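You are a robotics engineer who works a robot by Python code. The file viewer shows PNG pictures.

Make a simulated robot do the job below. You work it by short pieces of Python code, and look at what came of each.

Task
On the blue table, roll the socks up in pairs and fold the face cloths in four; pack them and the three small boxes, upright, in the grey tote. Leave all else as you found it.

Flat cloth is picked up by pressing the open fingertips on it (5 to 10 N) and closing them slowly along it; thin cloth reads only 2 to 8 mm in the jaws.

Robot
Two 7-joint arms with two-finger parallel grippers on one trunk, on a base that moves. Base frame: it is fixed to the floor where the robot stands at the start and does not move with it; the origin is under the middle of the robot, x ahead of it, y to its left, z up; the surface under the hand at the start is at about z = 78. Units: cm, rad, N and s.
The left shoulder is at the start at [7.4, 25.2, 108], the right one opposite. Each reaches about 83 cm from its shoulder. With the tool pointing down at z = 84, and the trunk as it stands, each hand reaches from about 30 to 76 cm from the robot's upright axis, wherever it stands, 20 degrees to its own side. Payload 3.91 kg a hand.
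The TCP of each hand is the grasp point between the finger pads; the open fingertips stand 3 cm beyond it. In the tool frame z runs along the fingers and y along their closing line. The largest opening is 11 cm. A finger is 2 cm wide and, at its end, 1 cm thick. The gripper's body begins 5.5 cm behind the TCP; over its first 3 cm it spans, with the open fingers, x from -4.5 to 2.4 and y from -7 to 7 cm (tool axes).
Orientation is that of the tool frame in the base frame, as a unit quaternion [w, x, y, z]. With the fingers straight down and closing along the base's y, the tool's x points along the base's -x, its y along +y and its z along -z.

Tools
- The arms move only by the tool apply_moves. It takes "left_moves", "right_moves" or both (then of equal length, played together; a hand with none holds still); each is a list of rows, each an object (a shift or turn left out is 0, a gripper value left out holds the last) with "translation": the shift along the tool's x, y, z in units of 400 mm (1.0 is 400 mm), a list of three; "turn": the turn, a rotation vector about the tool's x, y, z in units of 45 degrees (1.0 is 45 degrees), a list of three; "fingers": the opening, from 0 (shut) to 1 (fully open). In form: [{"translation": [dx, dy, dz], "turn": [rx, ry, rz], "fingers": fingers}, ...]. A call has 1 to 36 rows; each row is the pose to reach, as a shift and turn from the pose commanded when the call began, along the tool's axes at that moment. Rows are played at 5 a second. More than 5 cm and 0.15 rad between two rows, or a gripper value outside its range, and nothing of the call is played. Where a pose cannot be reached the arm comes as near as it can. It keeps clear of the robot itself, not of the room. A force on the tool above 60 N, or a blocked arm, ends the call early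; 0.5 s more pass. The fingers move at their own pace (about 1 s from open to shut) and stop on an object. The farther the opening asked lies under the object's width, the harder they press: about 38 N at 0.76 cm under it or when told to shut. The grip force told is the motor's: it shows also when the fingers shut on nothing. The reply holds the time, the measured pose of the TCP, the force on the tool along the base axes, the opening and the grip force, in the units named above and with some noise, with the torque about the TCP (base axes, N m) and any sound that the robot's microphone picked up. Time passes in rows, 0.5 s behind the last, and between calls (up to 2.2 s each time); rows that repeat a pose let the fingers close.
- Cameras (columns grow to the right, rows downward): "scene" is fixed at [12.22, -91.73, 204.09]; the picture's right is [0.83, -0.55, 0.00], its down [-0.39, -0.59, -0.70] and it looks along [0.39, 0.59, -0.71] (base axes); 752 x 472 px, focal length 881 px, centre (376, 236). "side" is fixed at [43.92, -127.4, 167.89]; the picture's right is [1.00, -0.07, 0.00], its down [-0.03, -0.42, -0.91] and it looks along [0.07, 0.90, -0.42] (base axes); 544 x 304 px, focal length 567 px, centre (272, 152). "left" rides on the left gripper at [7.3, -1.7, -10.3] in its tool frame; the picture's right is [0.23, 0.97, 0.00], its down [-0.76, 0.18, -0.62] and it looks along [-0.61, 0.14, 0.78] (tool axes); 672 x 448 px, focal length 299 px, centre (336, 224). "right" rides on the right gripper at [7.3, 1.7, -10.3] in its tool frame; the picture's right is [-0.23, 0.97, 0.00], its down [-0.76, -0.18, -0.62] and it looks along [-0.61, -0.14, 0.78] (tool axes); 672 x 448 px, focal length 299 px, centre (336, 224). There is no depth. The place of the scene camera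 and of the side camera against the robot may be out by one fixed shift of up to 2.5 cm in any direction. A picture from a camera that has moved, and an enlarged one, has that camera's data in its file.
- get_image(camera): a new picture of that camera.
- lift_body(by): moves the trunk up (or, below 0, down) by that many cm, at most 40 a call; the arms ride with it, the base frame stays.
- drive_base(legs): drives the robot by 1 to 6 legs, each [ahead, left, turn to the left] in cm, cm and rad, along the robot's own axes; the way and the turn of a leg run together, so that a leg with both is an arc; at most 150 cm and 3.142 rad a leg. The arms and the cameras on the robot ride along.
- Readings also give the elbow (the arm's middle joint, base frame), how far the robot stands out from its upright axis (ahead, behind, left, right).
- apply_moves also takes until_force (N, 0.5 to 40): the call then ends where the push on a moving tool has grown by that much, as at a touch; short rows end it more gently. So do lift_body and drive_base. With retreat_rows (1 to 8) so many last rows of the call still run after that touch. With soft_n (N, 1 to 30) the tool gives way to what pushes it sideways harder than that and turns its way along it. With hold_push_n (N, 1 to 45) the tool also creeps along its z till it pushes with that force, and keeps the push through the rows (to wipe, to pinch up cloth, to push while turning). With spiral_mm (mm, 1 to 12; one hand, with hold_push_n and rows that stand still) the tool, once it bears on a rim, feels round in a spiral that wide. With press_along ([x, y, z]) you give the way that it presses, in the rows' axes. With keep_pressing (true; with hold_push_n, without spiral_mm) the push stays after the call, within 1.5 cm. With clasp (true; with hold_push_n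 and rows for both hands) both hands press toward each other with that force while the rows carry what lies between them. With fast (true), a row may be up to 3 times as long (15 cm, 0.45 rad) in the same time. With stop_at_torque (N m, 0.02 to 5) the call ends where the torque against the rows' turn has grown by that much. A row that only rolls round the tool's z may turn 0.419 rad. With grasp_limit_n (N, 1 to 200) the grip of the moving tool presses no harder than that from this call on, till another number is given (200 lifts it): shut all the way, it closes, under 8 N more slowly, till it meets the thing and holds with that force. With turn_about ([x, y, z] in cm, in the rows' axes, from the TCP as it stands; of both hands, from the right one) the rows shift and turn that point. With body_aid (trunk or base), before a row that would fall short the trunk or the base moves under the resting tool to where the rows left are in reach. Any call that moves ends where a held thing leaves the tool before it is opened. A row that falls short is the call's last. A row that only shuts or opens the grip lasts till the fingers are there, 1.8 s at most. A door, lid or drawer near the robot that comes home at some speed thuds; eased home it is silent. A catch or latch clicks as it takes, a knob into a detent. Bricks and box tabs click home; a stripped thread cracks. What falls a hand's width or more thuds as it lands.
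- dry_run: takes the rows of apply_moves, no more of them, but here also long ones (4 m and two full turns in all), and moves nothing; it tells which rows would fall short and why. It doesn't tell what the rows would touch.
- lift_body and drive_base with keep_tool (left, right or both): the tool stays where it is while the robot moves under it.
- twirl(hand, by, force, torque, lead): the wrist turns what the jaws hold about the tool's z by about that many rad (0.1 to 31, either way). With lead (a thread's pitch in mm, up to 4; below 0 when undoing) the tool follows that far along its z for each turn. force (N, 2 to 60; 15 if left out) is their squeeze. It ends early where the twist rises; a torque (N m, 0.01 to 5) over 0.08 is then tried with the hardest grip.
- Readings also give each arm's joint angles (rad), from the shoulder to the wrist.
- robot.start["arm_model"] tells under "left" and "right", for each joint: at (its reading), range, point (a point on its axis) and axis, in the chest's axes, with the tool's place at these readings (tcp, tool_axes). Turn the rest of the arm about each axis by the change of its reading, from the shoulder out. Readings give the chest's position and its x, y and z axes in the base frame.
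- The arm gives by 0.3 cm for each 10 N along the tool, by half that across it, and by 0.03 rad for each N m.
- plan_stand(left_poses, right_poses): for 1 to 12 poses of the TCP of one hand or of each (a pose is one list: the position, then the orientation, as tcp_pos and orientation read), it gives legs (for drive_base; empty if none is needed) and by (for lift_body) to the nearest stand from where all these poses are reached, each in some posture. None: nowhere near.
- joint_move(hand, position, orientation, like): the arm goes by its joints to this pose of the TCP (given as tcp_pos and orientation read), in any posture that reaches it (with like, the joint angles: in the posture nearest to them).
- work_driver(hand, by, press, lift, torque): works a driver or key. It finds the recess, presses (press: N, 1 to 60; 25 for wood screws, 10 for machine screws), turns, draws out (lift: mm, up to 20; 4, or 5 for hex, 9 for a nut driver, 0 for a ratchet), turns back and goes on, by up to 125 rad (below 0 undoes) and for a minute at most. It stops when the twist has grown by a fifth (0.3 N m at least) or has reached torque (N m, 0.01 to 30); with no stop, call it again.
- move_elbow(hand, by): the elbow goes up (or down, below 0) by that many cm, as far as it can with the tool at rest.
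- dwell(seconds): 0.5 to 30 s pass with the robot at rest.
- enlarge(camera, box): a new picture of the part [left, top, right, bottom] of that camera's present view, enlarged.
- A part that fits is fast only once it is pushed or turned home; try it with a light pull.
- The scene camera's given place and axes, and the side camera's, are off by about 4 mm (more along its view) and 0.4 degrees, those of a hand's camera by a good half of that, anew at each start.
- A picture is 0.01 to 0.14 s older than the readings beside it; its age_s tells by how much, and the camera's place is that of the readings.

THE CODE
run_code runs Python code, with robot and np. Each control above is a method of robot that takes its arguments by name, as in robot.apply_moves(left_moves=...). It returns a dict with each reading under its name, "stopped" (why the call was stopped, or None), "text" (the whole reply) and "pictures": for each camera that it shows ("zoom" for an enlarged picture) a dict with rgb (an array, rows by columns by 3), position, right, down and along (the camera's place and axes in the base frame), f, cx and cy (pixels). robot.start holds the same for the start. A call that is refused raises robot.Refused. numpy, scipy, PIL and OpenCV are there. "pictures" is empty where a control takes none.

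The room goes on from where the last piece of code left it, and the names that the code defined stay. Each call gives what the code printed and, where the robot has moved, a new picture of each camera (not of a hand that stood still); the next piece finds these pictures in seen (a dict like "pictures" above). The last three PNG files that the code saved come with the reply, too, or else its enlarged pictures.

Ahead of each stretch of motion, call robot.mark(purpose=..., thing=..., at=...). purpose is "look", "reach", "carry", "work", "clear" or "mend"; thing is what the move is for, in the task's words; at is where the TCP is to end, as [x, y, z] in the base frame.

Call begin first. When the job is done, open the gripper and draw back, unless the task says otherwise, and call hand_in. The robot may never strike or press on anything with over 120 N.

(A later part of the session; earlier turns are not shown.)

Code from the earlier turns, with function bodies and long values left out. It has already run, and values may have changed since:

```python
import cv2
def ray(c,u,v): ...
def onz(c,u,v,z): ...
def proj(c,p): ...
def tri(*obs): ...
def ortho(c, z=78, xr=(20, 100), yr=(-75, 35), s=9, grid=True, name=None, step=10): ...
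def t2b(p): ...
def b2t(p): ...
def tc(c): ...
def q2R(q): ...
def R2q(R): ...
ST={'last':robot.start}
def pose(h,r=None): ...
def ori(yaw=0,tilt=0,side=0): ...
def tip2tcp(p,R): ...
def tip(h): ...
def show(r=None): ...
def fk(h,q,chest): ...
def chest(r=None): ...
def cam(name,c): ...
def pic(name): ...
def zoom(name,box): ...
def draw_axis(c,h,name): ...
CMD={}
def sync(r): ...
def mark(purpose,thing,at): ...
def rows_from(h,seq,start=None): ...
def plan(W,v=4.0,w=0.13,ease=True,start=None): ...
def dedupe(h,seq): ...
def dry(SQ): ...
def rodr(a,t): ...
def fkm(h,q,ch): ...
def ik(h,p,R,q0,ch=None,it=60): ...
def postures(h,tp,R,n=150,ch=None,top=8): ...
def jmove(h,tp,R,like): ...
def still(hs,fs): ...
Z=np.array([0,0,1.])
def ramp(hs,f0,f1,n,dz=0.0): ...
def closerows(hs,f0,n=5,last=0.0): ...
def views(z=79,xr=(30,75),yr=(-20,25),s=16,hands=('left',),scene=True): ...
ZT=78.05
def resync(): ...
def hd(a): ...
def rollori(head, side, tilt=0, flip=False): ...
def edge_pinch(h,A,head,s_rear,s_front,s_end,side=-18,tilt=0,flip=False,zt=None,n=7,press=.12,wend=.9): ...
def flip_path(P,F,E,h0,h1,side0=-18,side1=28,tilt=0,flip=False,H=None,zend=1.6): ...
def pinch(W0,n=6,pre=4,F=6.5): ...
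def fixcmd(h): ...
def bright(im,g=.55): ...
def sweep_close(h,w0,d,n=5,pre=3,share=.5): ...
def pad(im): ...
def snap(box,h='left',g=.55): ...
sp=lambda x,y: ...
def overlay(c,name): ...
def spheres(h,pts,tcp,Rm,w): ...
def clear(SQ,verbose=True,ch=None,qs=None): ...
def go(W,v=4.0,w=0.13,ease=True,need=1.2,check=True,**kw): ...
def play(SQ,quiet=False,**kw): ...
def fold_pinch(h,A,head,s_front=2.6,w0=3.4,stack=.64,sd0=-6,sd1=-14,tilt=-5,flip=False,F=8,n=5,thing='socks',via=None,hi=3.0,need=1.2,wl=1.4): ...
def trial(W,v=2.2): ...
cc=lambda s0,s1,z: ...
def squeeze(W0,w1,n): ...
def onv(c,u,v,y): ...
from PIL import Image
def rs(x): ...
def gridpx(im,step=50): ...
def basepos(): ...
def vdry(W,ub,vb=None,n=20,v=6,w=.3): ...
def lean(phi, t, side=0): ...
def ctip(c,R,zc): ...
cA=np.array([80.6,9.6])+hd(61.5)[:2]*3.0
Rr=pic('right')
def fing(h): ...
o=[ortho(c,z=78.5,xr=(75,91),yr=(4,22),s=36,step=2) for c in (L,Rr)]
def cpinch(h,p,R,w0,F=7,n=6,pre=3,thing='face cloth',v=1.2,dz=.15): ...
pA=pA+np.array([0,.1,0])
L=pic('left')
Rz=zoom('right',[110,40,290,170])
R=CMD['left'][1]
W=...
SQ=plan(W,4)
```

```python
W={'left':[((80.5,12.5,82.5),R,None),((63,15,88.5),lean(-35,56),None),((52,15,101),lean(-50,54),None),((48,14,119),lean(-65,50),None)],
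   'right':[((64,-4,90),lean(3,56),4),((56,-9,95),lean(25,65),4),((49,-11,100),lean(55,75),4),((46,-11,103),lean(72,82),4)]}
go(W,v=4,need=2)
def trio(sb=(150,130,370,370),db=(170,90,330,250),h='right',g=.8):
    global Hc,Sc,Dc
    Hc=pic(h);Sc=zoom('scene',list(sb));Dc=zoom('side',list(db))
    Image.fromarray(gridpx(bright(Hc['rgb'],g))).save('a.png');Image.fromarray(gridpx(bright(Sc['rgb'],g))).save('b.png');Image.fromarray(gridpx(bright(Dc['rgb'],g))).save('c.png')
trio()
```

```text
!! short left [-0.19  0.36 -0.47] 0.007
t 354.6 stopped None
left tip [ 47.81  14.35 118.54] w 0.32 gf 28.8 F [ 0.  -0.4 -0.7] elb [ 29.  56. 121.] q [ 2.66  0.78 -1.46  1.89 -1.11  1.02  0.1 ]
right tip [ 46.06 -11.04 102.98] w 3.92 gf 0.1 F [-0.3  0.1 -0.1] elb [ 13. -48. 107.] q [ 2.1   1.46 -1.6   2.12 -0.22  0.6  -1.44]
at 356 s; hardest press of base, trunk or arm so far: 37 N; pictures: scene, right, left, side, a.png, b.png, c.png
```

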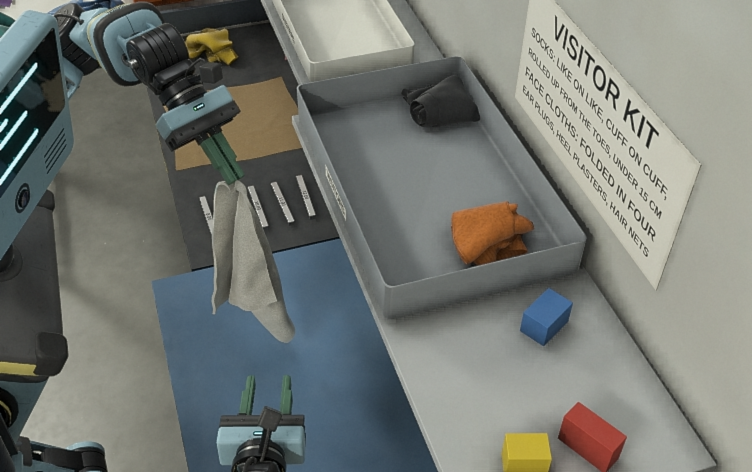

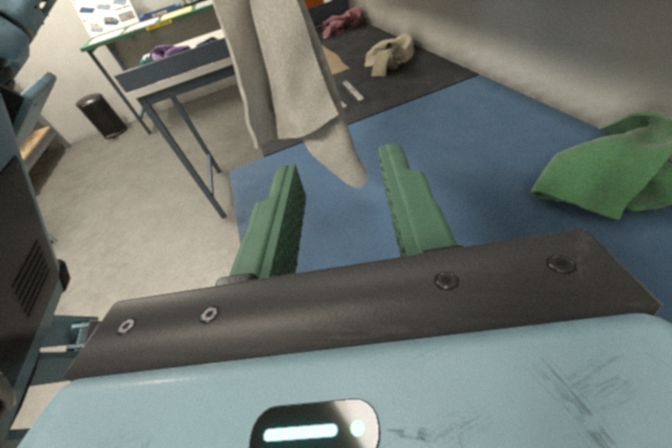

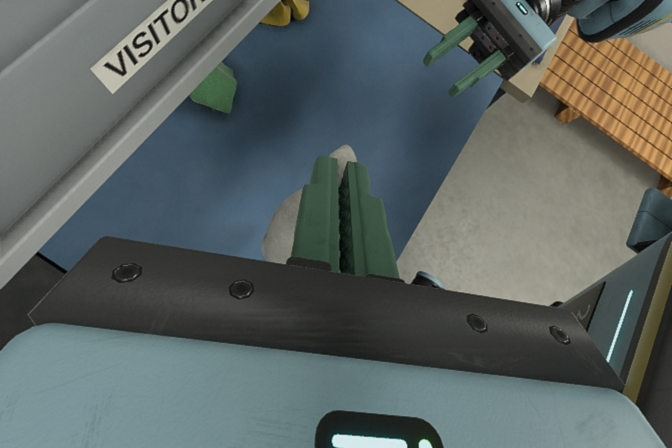

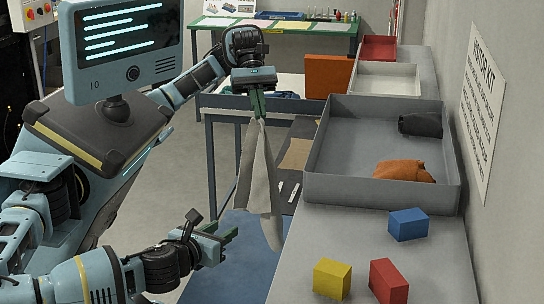

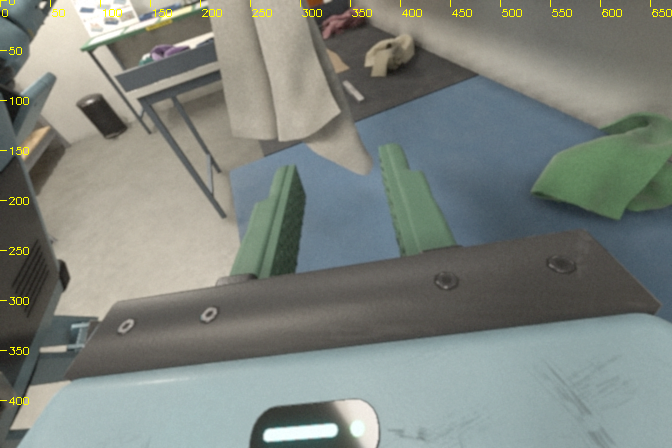

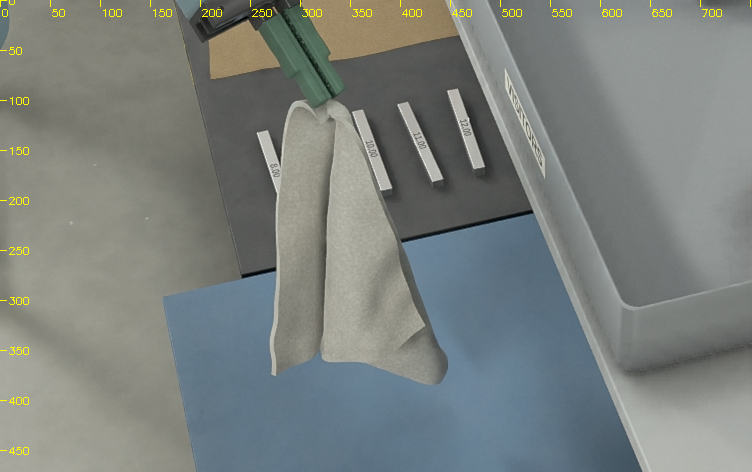

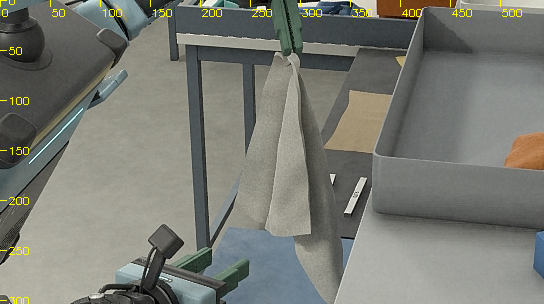

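```python
r=robot.dwell(seconds=1.5);sync(r)
def quad(hb=(190,0,460,200),sb=(170,170,340,350),db=(200,110,320,260),h='right',g=.8):
    global Hc,Sc,Dc
    Hc=zoom(h,list(hb));Sc=zoom('scene',list(sb));Dc=zoom('side',list(db))
    Image.fromarray(gridpx(bright(Hc['rgb'],g))).save('a.png');Image.fromarray(gridpx(bright(Sc['rgb'],g))).save('b.png');Image.fromarray(gridpx(bright(Dc['rgb'],g))).save('c.png')
quad();show()
```

```text
t 361.1 stopped None
left tcp [ 46.84  16.45 120.47] tip [ 47.81  14.35 118.55] z [ 0.32 -0.7  -0.64] y [-0.91 -0.42 -0.  ] w 0.32 gf 29.2 F [-0.1 -0.4 -0.7] elb [ 29.  56. 121.] q [ 2.66  0.78 -1.46  1.89 -1.11  1.02  0.1 ]
right tcp [ 45.14 -13.87 103.4 ] tip [ 46.05 -11.05 102.98] z [ 0.3   0.94 -0.14] y [ 0.95 -0.31 -0.  ] w 3.92 gf 0.0 F [0.  0.3 0. ] elb [ 13. -48. 107.] q [ 2.1   1.46 -1.6   2.12 -0.22  0.6  -1.44]
at 362 s; hardest press of base, trunk or arm so far: 37 N; pictures: scene, side, a.png, b.png, c.png
```

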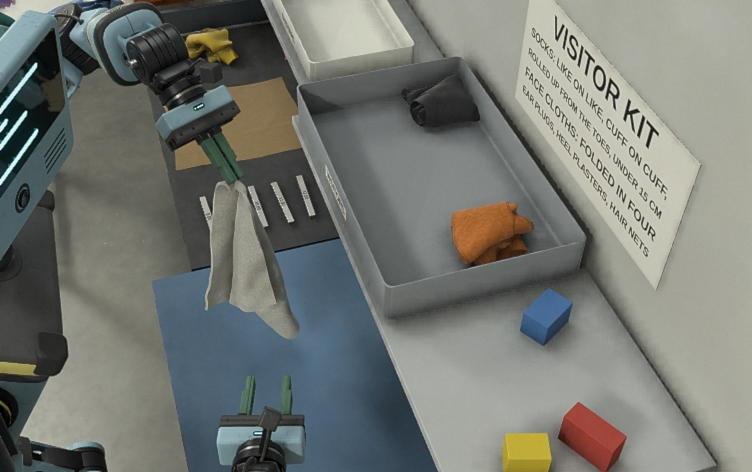

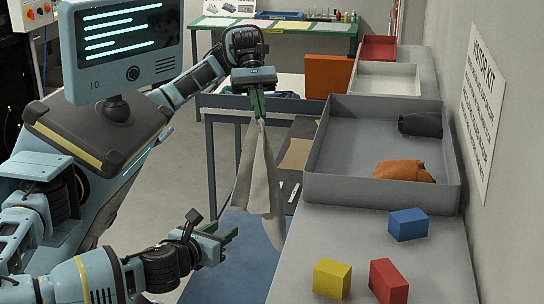

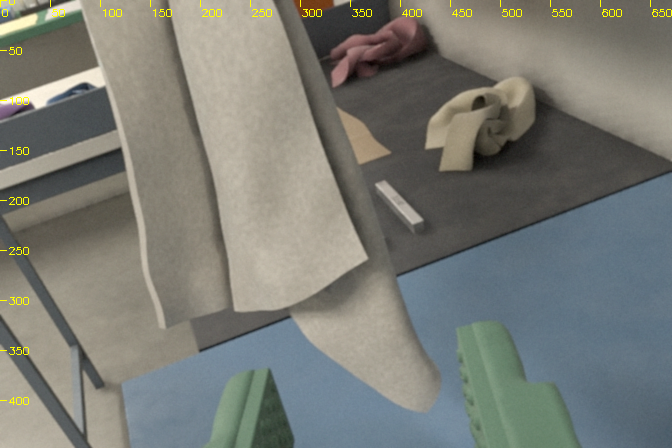

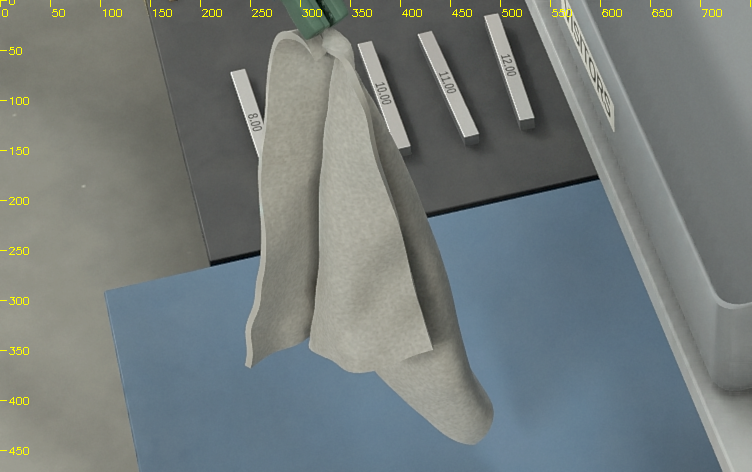

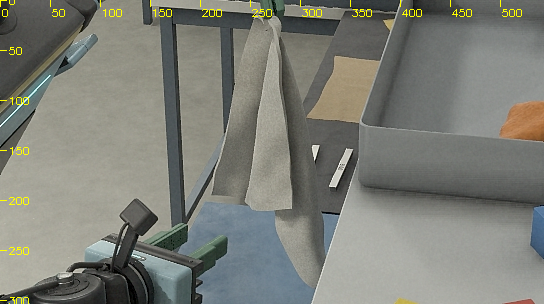

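```python
print('B',tri((Hc,162,328),(Sc,249,367),(Dc,213,194)))
print('B',tri((Hc,162,328),(Sc,249,367)))
print('D',tri((Hc,367,260),(Sc,432,349),(Dc,291,208)))
print('bot',tri((Hc,428,411),(Sc,474,444)))
print('fold',tri((Hc,234,310),(Sc,310,348),(Dc,246,207)))
ims=[]
for k in range(6):
    z_=robot.enlarge(camera='right',box=[210,60,390,190]);ims.append(cv2.resize(z_['pictures']['zoom']['rgb'],(504,336)));print(z_.get('t'))
Image.fromarray(np.vstack([np.hstack(ims[:3]),np.hstack(ims[3:])])).save('a.png')
```

```text
B (array([40.29, 11.76, 94.86]), array([0.3 , 0.23, 0.11]))
B (array([40.31, 11.79, 94.89]), array([0.26, 0.26]))
D (array([51.15,  8.16, 96.26]), array([0.44, 0.37, 0.21]))
bot (array([53.42, 10.14, 83.85]), array([0.31, 0.31]))
fold (array([44.22, 13.4 , 93.08]), array([0.55, 0.3 , 0.63]))
None
None
None
None
None
None
at 362 s; hardest press of base, trunk or arm so far: 37 N; pictures: a.png
```

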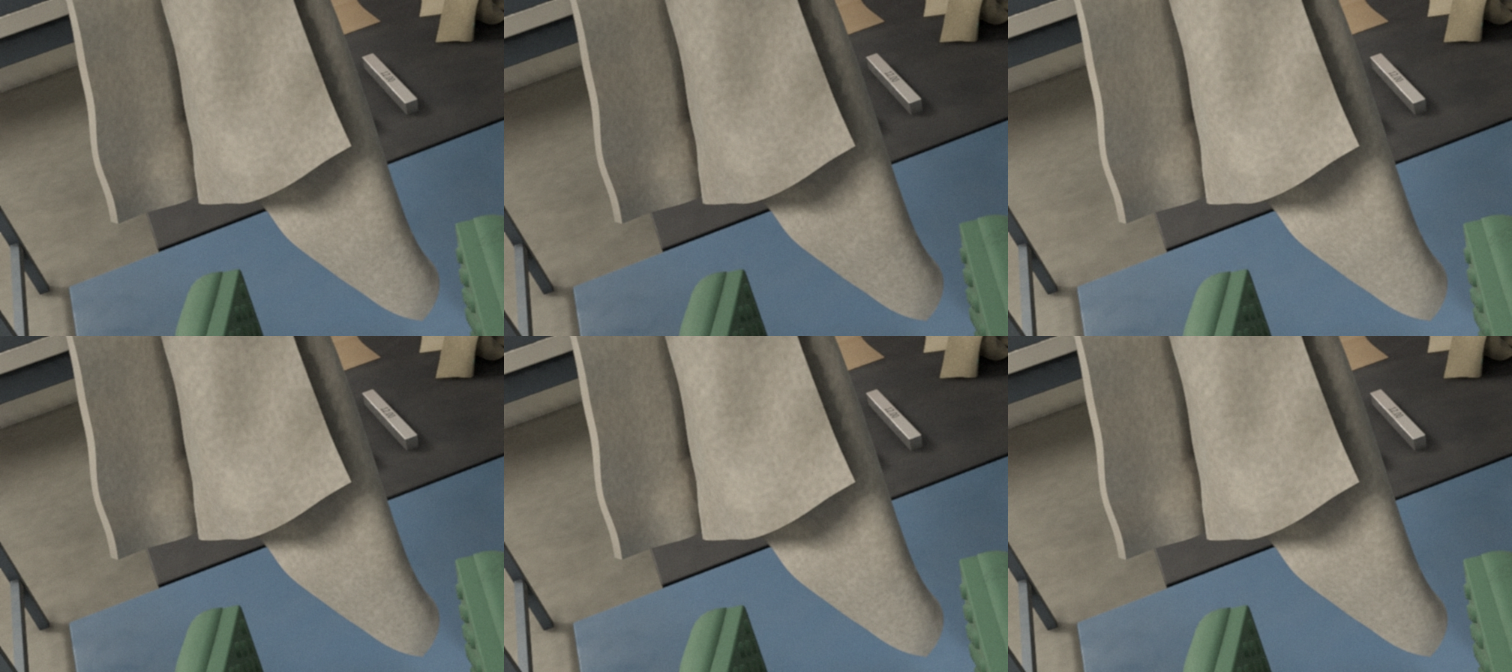

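```python
quad(hb=(215,70,335,150),sb=(190,255,270,320),db=(215,175,285,225))
```

```text
at 362 s; hardest press of base, trunk or arm so far: 37 N; pictures: a.png, b.png, c.png
```

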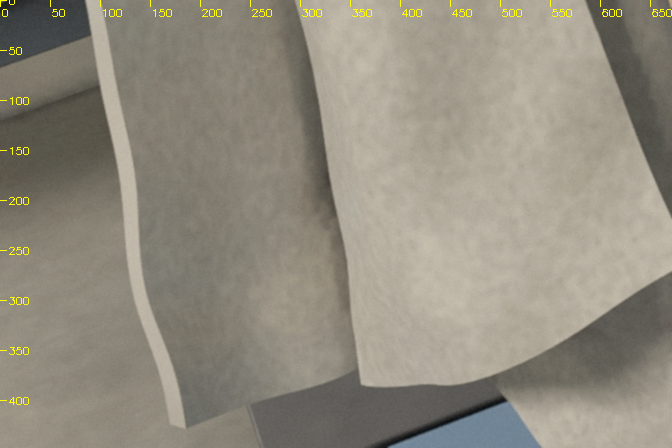

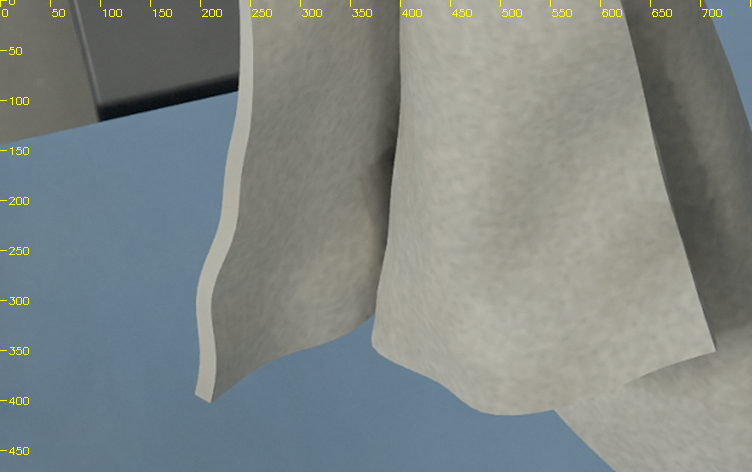

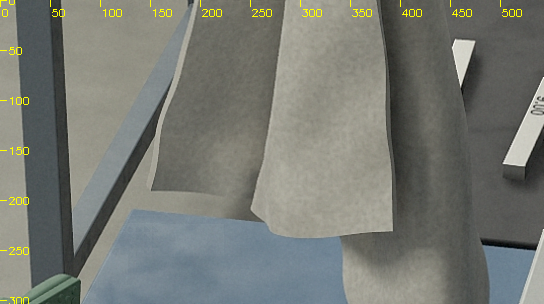

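```python
def curve3(c1,p1,c2,p2):
    # for points p1 in camera c1, find the crossing with polyline p2 of camera c2
    p2=np.array(p2,float);d=np.r_[0,np.cumsum(np.linalg.norm(np.diff(p2,axis=0),axis=1))];s=np.linspace(0,d[-1],300)
    q=np.c_[np.interp(s,d,p2[:,0]),np.interp(s,d,p2[:,1])];out=[]
    for a in p1:
        T=[tri((c1,*a),(c2,*b)) for b in q[::2]];k=int(np.argmin([t[1].sum() for t in T]));out.append(T[k][0]);print(a,T[k],k)
    return np.array(out)
print(tri((Hc,178,426),(Sc,203,399),(Dc,150,190)))
E1=curve3(Hc,[(140,300),(127,200),(112,100),(94,0)],Sc,[(203,399),(208,360),(203,300),(228,220),(243,120),(246,0)])
E2=curve3(Hc,[(245,405),(300,389),(350,373)],Sc,[(210,402),(270,362),(330,340),(374,314)])
E3=curve3(Hc,[(245,405),(300,389),(350,373)],Dc,[(151,190),(200,192),(250,200)])
```

```text
(array([40.2 , 11.6 , 94.94]), array([0.39, 0.21, 0.27]))
(140, 300) (array([40.86, 13.52, 97.13]), array([0.01, 0.01])) 50
(127, 200) (array([41.54, 13.67, 99.08]), array([0., 0.])) 77
(112, 100) (array([ 42.12,  14.18, 100.79]), array([0., 0.])) 105
(94, 0) (array([ 42.59,  15.49, 102.24]), array([0., 0.])) 139
(245, 405) (array([41.96, 12.84, 94.39]), array([0., 0.])) 70
(300, 389) (array([43.21, 13.48, 93.94]), array([0., 0.])) 115
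(350, 373) (array([44.29, 14.35, 93.41]), array([0.14, 0.14])) 149
(245, 405) (array([42.14,  9.69, 95.95]), array([0., 0.])) 54
(300, 389) (array([43.27, 10.66, 95.35]), array([0., 0.])) 104
(350, 373) (array([44.37, 10.72, 95.24]), array([0., 0.])) 144
at 362 s; hardest press of base, trunk or arm so far: 37 N; pictures: none, as the robot has not moved
```

```python
E4=curve3(Sc,[(270,362),(330,340)],Dc,[(151,190),(200,192),(250,200)])
print('Dfold',tri((Hc,361,384),(Sc,373,345),(Dc,252,210)))
B=np.array([40.25,11.75,94.9]);e1=np.array([.3,.2,.93]);e1/=np.linalg.norm(e1)
for phi in (50,58,66):
    R=lean(phi,80);zf=R.apply([0,0,1]);far=hd(phi-90)
    G=B+e1*1.6+zf*2.1+far*.5
    SQ=plan({'right':[(G-zf*8,R,3.2),(G,R,3.2)]},3);print(phi,G.round(1));clear(SQ);dry(SQ)
```

```text
(270, 362) (array([41.64, 13.33, 93.77]), array([0., 0.])) 72
(330, 340) (array([43.07, 14.04, 93.24]), array([0., 0.])) 129
Dfold (array([44.17, 13.12, 93.57]), array([0.39, 0.26, 0.28]))
50 [42.4 13.3 96. ]
  no ik right 3
  no ik right 4
  no ik right 5
  no ik right 6
  no ik right 7
  no ik right 8
  no ik right 9
  no ik right 10
  clearance (12.7, 'right', 0, 'body', 'shelf', [49.0, -20.0, 106.0]) end q [ 2.21  0.58 -1.99  2.49 -0.22 -1.03 -1.34]
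12 rows: right hand would fall short: row 4, 5, 6, 7, 8, 9, 10, 11, 12 (row 4: joint 4 at its end (1 is at the shoulder); short by 0.4 cm and 0.0 rad; another posture of the arm reaches the last pose; with body_aid the robot looks for a place from which the rows are in reach)
58 [42.3 13.6 96. ]
  no ik right 4
  no ik right 5
  no ik right 6
  no ik right 7
  no ik right 8
  no ik right 9
  clearance (12.6, 'right', 0, 'body', 'shelf', [49.0, -20.0, 106.0]) end q [ 2.33  0.61 -2.11  2.44 -0.35 -0.81 -1.18]
12 rows: right hand would fall short: row 5, 6, 7, 8, 9, 10, 11, 12 (row 5: joint 4 at its end (1 is at the shoulder); short by 1.4 cm and 0.017 rad; another posture of the arm reaches the last pose; with body_aid the robot looks for a place from which the rows are in reach)
66 [42.  13.8 96. ]
  no ik right 5
  no ik right 6
  no ik right 7
  clearance (12.5, 'right', 0, 'body', 'shelf', [49.0, -20.0, 106.0]) end q [ 2.32  0.67 -2.09  2.38 -0.47 -0.57 -1.13]
11 rows: right hand would fall short: row 6, 7, 8 (row 6: joint 4 at its end (1 is at the shoulder); short by 1.8 cm and 0.017 rad; another posture of the arm reaches the last pose; with body_aid the robot looks for a place from which the rows are in reach)
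at 362 s; hardest press of base, trunk or arm so far: 37 N; pictures: scene, side
```

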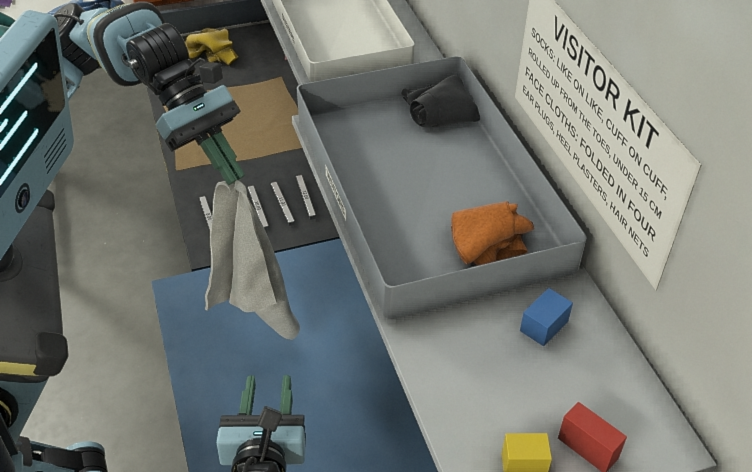

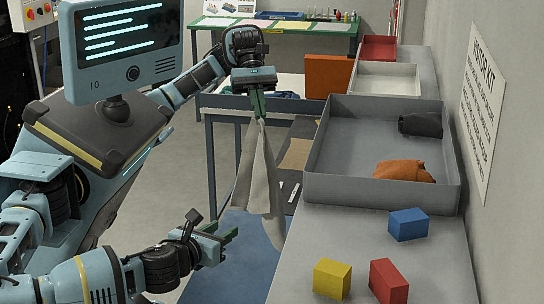

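```python
R1=lean(75,80);zf=R1.apply([0,0,1]);Gc=B+e1*1.6+hd(-18)*.55
P1=Gc-zf*2.6
R2=lean(69,80);G=Gc+R2.apply([0,0,1])*2.1
SQ=plan({'right':[((42.5,0,99.5),lean(77,81),3.4),(P1,R1,3.4),(G,R2,3.4)]},3);clear(SQ);dry(SQ);print(P1,G)
mark('reach','face cloth',tip2tcp(G,R2))
go({'right':[((42.5,0,99.5),lean(77,81),3.4),(P1,R1,3.4)]},v=3.5)
Hc=pic('right');Sc=zoom('scene',[180,250,290,350]);
Image.fromarray(np.hstack([gridpx(bright(Hc['rgb'],.8)),cv2.resize(Sc['rgb'],(714,448))])).save('a.png')
print(proj(Hc,B),proj(Hc,G))
```

```text
clearance (11.8, 'right', 0, 'body', 'shelf', [50.0, -19.0, 106.0]) end q [ 2.15  0.74 -1.91  2.36 -0.31 -0.42 -1.37]
11 rows: every row is in reach
[40.59160358  9.42760656 96.84329424] [41.99544921 13.831594   96.0271478 ]
t 363.9 stopped None
right tip [40.57  9.46 96.91] w 3.33 gf 0.1 F [-0.1  0.3  0.1] elb [ 28. -41. 107.] q [ 2.12  0.94 -1.85  2.38 -0.32 -0.14 -1.42]
[328.34658729 182.29484963] [341.08459223 139.4057423 ]
at 364 s; hardest press of base, trunk or arm so far: 37 N; pictures: scene, right, side, a.png
```

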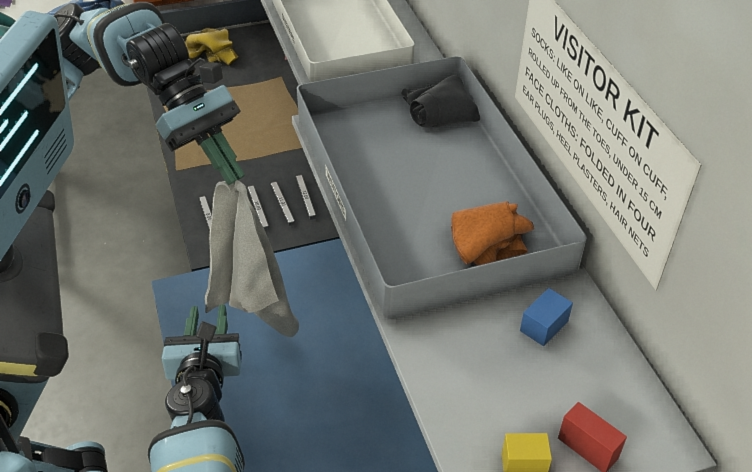

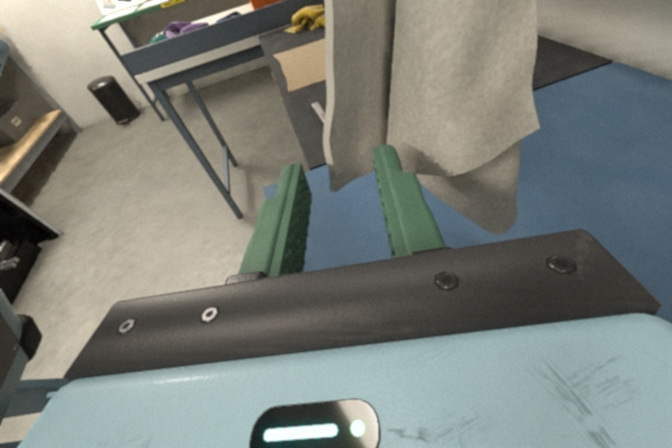

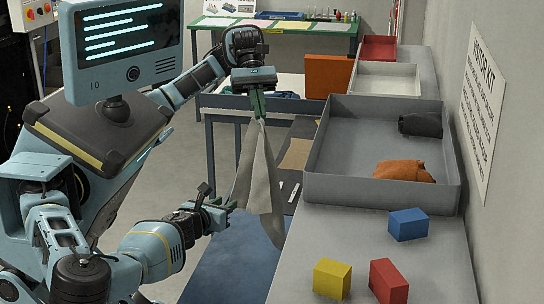

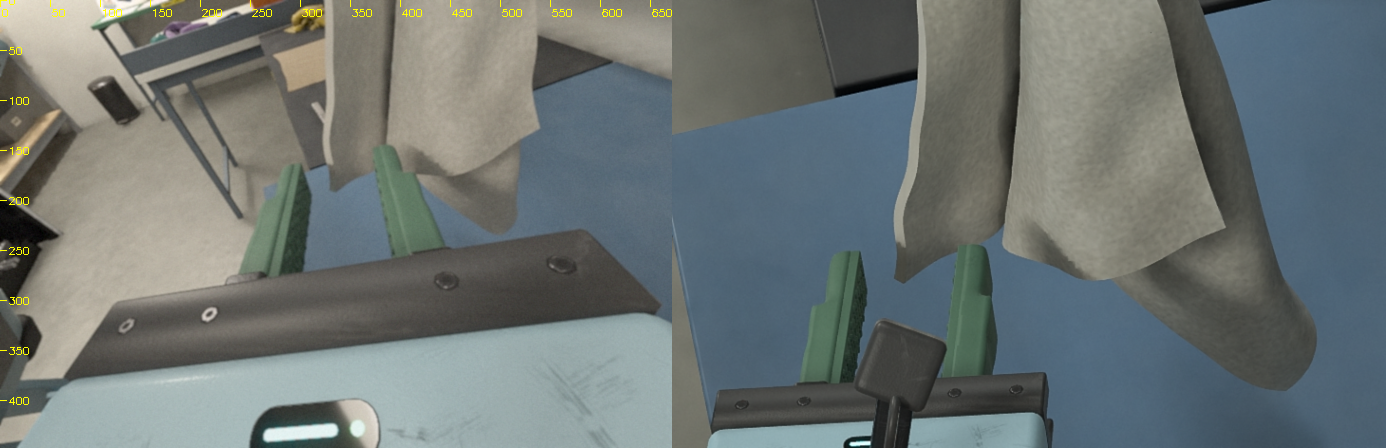

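```python
Hc=zoom('right',[280,90,420,200]);Sc=zoom('scene',[190,270,250,325]);Dc=zoom('side',[210,180,270,220])
Image.fromarray(np.hstack([gridpx(bright(Hc['rgb'],.8)),gridpx(Sc['rgb'])[:448]])).save('a.png');Image.fromarray(gridpx(Dc['rgb'])).save('c.png')
```

```text
at 364 s; hardest press of base, trunk or arm so far: 37 N; pictures: a.png, c.png
```

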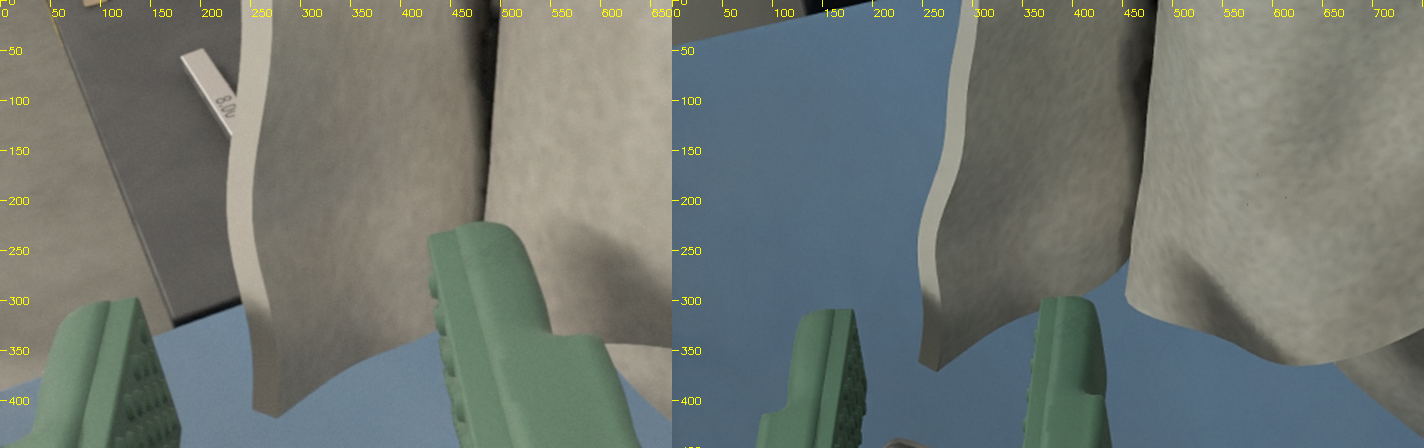

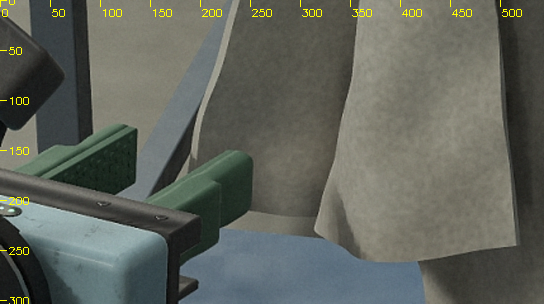

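```python
print(tri((Hc,265,414),(Sc,257,367)),tri((Hc,240,215),(Sc,257,250)),tri((Hc,256,303),(Sc,258,290)),tri((Hc,256,303),(Sc,258,290),(Dc,193,160)))
G=G+np.array([.15,.55,-.3])
go({'right':[(G,R2,3.0)]},v=1.8,quiet=True)
mark('work','face cloth',tip2tcp(G,R2))
p,R_=CMD['right'];x_=R_.apply([0,0,1])
r=play({'right':[(p+x_*.05,R_,1.8),(p+x_*.1,R_,0.8),(p+x_*.15,R_,0),(p+x_*.2,R_,0),(p+x_*.25,R_,0)]})
Hc=pic('right');Sc=zoom('scene',[180,250,290,350]);
Image.fromarray(np.hstack([gridpx(bright(Hc['rgb'],.8)),cv2.resize(Sc['rgb'],(714,448))])).save('a.png')
```

```text
(array([40.09, 11.37, 94.52]), array([0.21, 0.21])) (array([40.54, 11.26, 97.86]), array([0.22, 0.22])) (array([40.44, 11.81, 96.12]), array([0.25, 0.25])) (array([40.31, 11.14, 96.63]), array([0.3 , 0.28, 0.23]))
t 372.8 stopped None
right tip [42.21 14.63 95.75] w 0.32 gf 27.9 F [-0.2  0.2  0.1] elb [ 33. -36. 107.] q [ 2.12  0.72 -1.88  2.34 -0.28 -0.43 -1.43]
at 374 s; hardest press of base, trunk or arm so far: 37 N; pictures: scene, right, side, a.png
```

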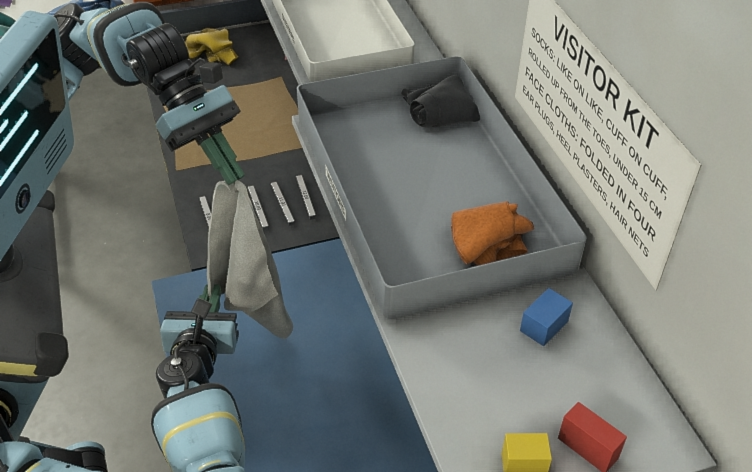

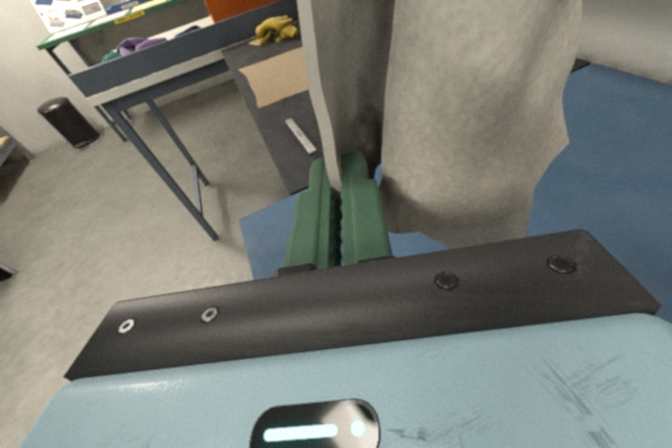

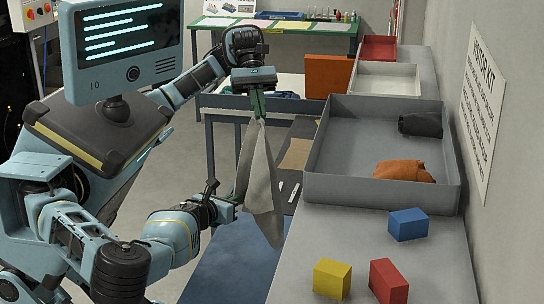

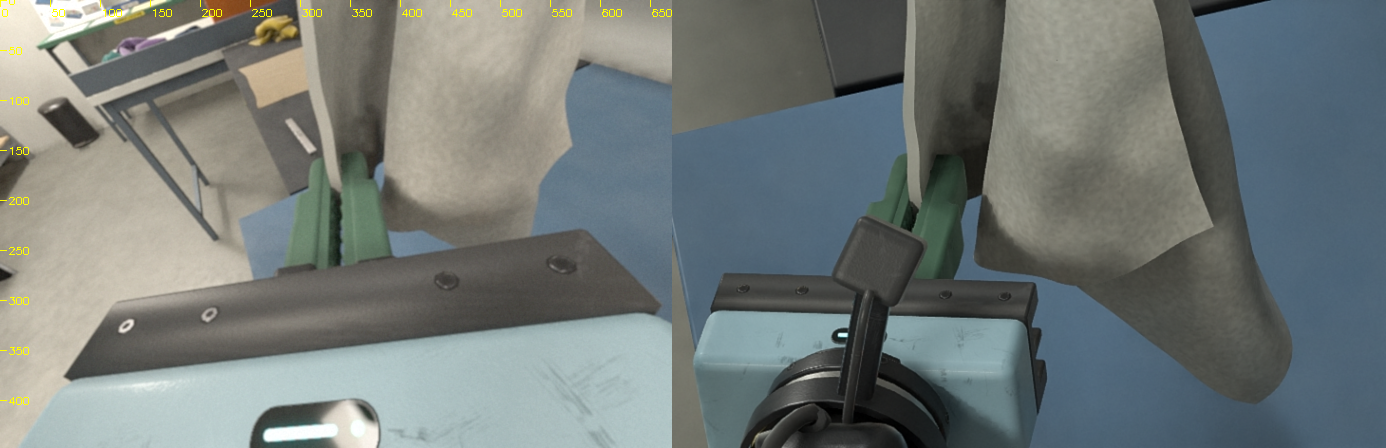

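```python
RL=ori(270,10,8);RR=ori(270,-10,8);c=9.0
W={'left':[((47,16,117.5),ori(165,-28,0),None),((44.5,19,113.5),ori(220,-6,4),None),((41,c+11.7,110),RL,None)],
   'right':[((44,10,97.5),lean(76,62),None),((43,3,102.5),lean(84,36),None),((41,c-11.6,108.3),RR,None)]}
SQ=plan(W,4,.145);clear(SQ);dry(SQ)
def gap(SQ): return np.round([np.linalg.norm((a[0]+3*a[1].apply([0,0,1]))-(b[0]+3*b[1].apply([0,0,1]))) for a,b in zip(SQ['left'],SQ['right'])],1)
print(gap(SQ))
```

```text
clearance (12.6, 'left', 0, 'body', 'toteF', [50.0, 25.0, 122.0]) end q [ 2.97  0.66 -1.81  1.97 -0.92  1.4   2.8 ]
  no ik right 9
  no ik right 10
  no ik right 11
  no ik right 12
  clearance (11.4, 'right', 13, 'body', 'shelf', [50.0, -1.0, 111.0]) end q [ 2.97  0.69 -1.85  2.01 -0.95  1.36 -0.35]
21 rows: every row is in reach
[23.4 23.1 22.7 22.3 21.9 21.5 21.1 20.7 20.3 19.8 19.5 19.3 19.3 19.4
 19.7 20.2 20.7 21.4 22.2 23.  23.4]
at 375 s; hardest press of base, trunk or arm so far: 37 N; pictures: scene, side
```

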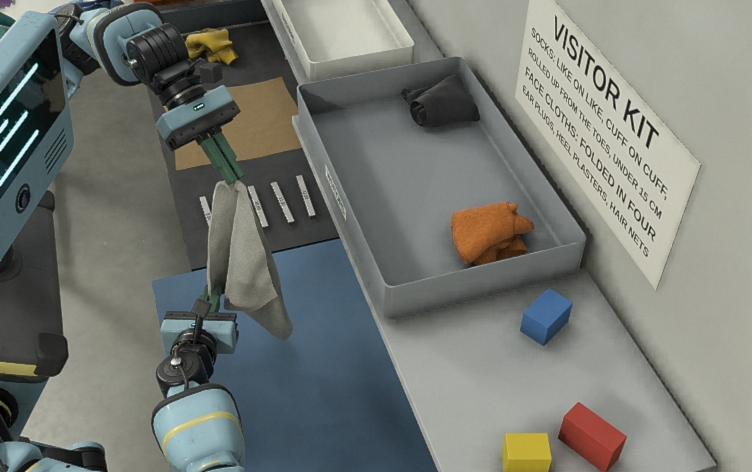

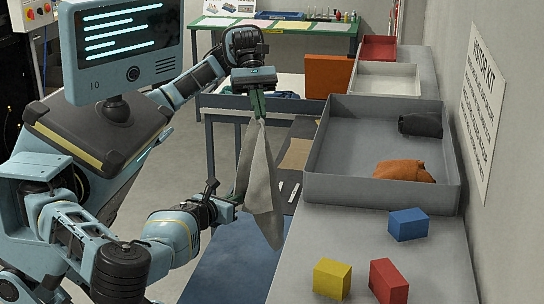

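```python
RL=ori(262,10,8);W['left'][-1]=((41,c+11.7,110),RL,None)
mark('work','face cloth',tip2tcp(np.array((41,c+11.7,110)),RL))
go(W,v=4,w=.14)
L=pic('left');Rr=pic('right');Sc=zoom('scene',[120,150,340,400]);Dc=zoom('side',[180,110,320,260])
Image.fromarray(Sc['rgb']).save('b.png');Image.fromarray(Dc['rgb']).save('c.png')
```

```text
no ik right 9
  no ik right 10
  no ik right 11
  no ik right 12
  no ik right 13
t 380.1 stopped None
left tip [ 40.99  20.71 110.01] w 0.32 gf 28.6 F [-0.3 -0.3  0.1] elb [ 29.  53. 124.] q [ 2.73  0.68 -1.53  1.95 -1.03  1.56  2.76]
right tip [ 40.98  -2.61 108.37] w 0.32 gf 27.1 F [ 0.2  0.2 -0.1] elb [ 26. -35. 127.] q [ 2.95  0.69 -1.83  2.01 -0.96  1.37 -0.34]
at 383 s; hardest press of base, trunk or arm so far: 37 N; pictures: scene, right, left, side, b.png, c.png
```

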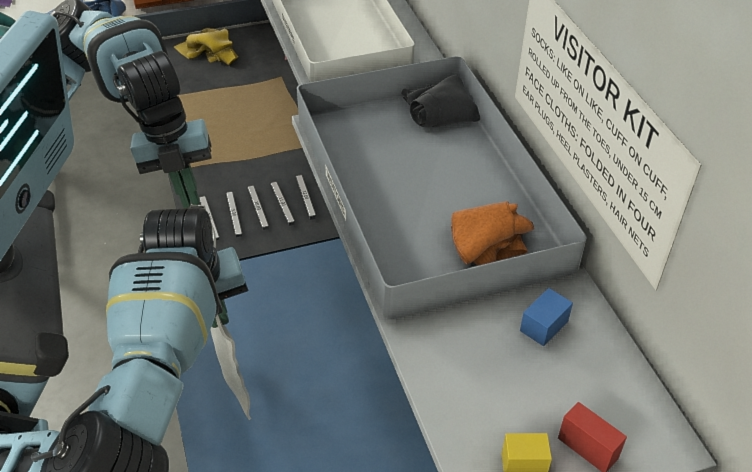

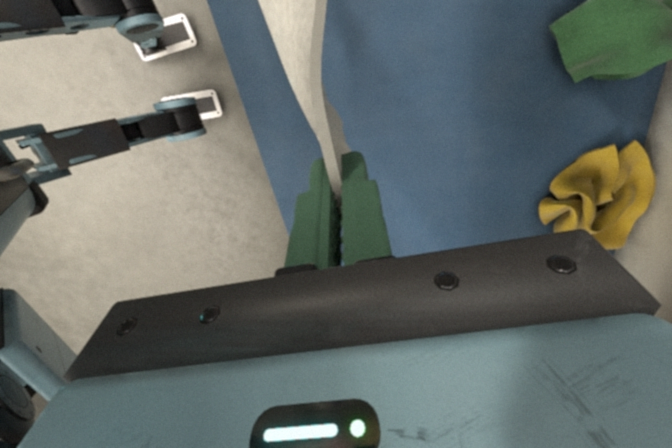

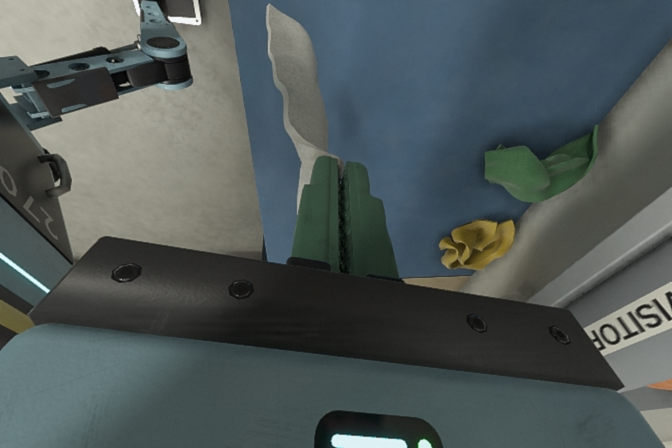

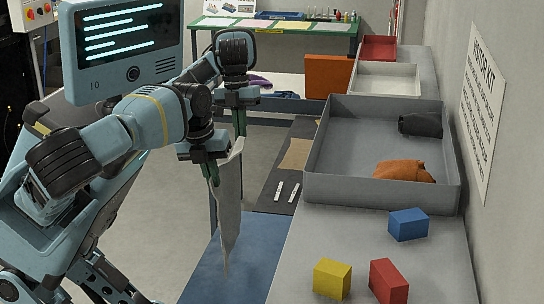

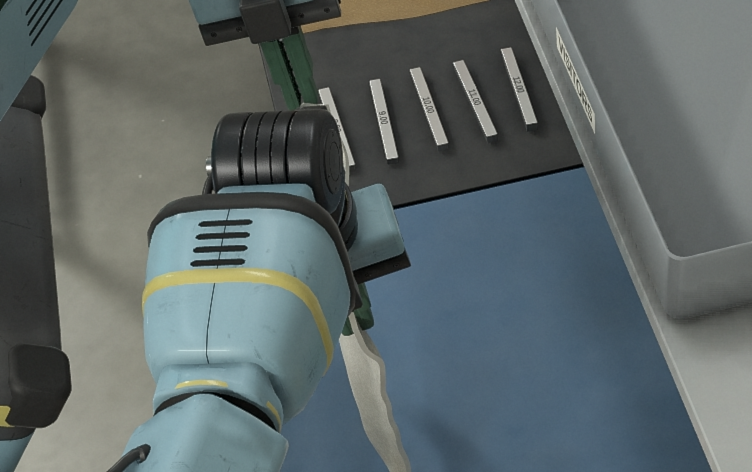

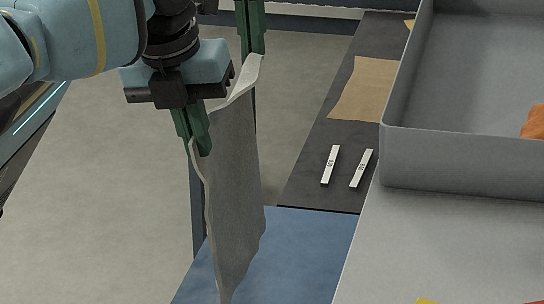

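```python
L=pic('left');Sc=zoom('scene',[200,300,290,430]);Dc=zoom('side',[190,125,270,285]);Rr=pic('right')
Image.fromarray(gridpx(Sc['rgb'])).save('b.png')
D1=zoom('side',[200,190,260,285]);D2=zoom('side',[195,125,260,195])
Image.fromarray(np.hstack([gridpx(D1['rgb']),gridpx(D2['rgb'])])).save('c.png')
Image.fromarray(np.hstack([gridpx(L['rgb']),gridpx(Rr['rgb'])])).save('a.png')
```

```text
at 385 s; hardest press of base, trunk or arm so far: 37 N; pictures: b.png, c.png, a.png
```

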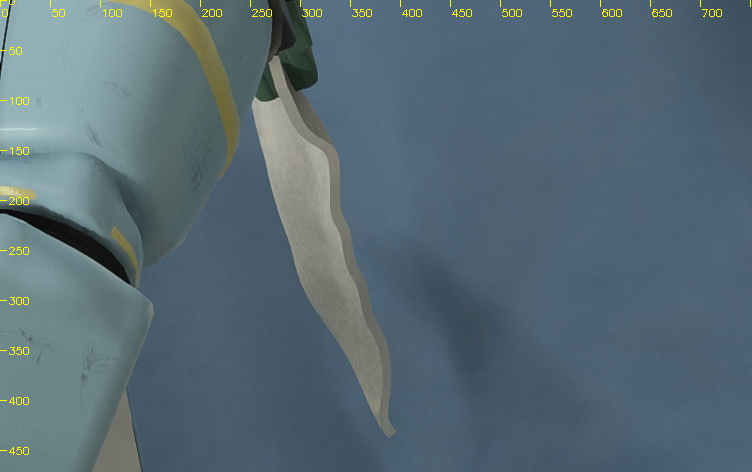

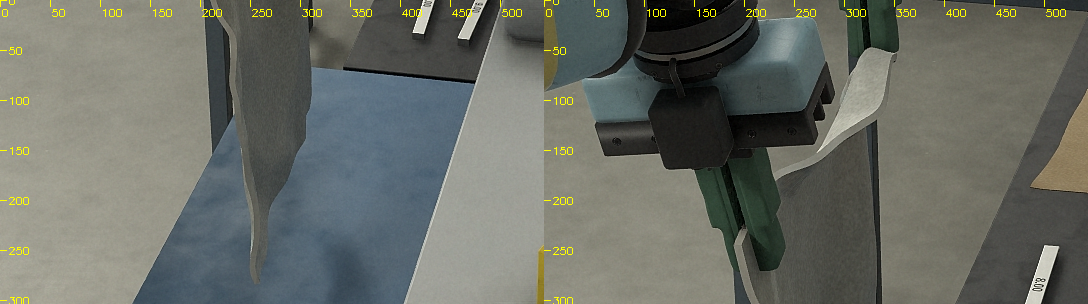

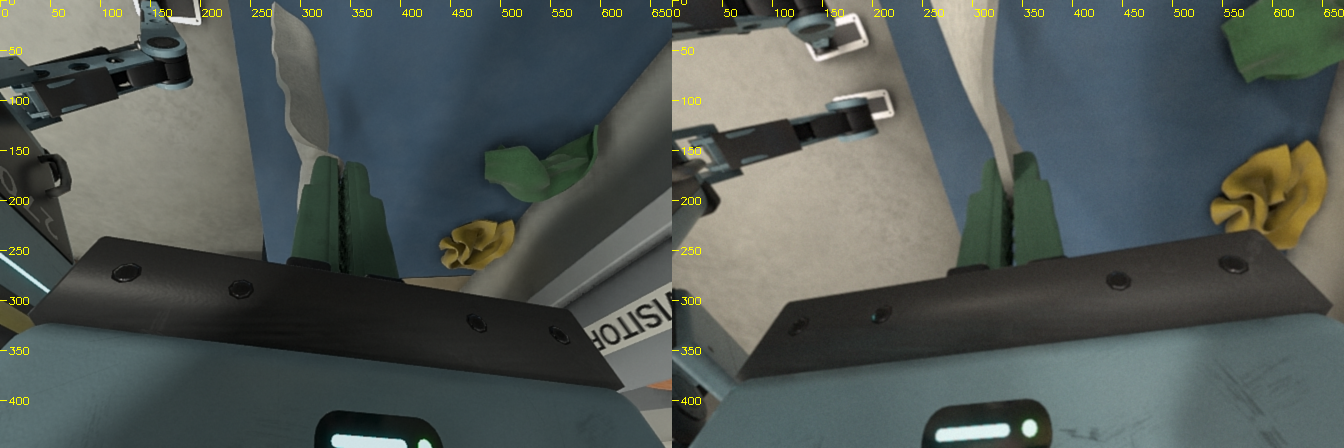

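```python
print('BR',tri((Sc,392,434),(D1,258,284)))
print('BL',tri((L,275,2),(D1,309,108)),tri((L,275,2),(D1,305,140)))
print('TR',tri((Sc,274,56),(D2,199,230)))
Lz=zoom('left',[270,110,390,200]);D3=zoom('side',[222,128,256,160])
Image.fromarray(np.hstack([gridpx(bright(Lz['rgb'],.7)),cv2.resize(gridpx(D3['rgb']),(801,448))])).save('a.png')
print(proj(D3,tip('left')),proj(Lz,tip('left')))
```

```text
BR (array([42.74, -3.23, 83.68]), array([0.08, 0.08]))
BL (array([38.57, 21.76, 83.17]), array([1.57, 1.57])) (array([38.37, 21.05, 80.3 ]), array([1.52, 1.52]))
TR (array([ 40.77,  -4.05, 111.03]), array([0.28, 0.28]))
[293.49457746  85.35665596] [369.11116535 338.53408425]
at 385 s; hardest press of base, trunk or arm so far: 37 N; pictures: a.png
```

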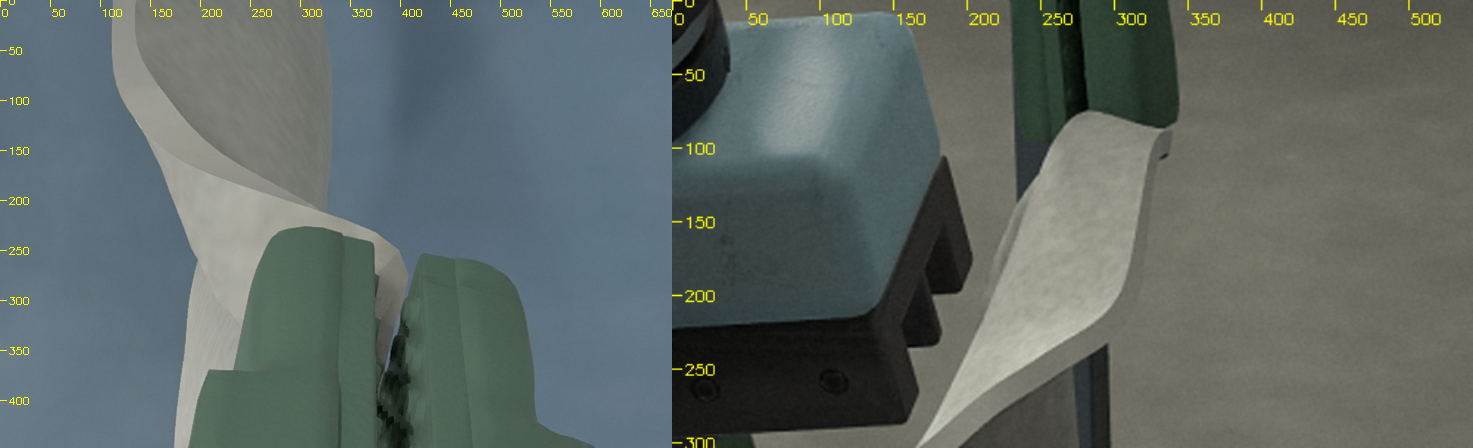

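```python
L=zoom('left',[240,0,360,80]);D1=zoom('side',[215,195,260,285]);Sc=zoom('scene',[200,300,290,430]);Rr=pic('right')
Image.fromarray(np.hstack([gridpx(L['rgb']),cv2.resize(gridpx(D1['rgb']),(801,448))])).save('a.png')
Image.fromarray(gridpx(Sc['rgb'])).save('b.png')
```

```text
at 385 s; hardest press of base, trunk or arm so far: 37 N; pictures: a.png, b.png
```

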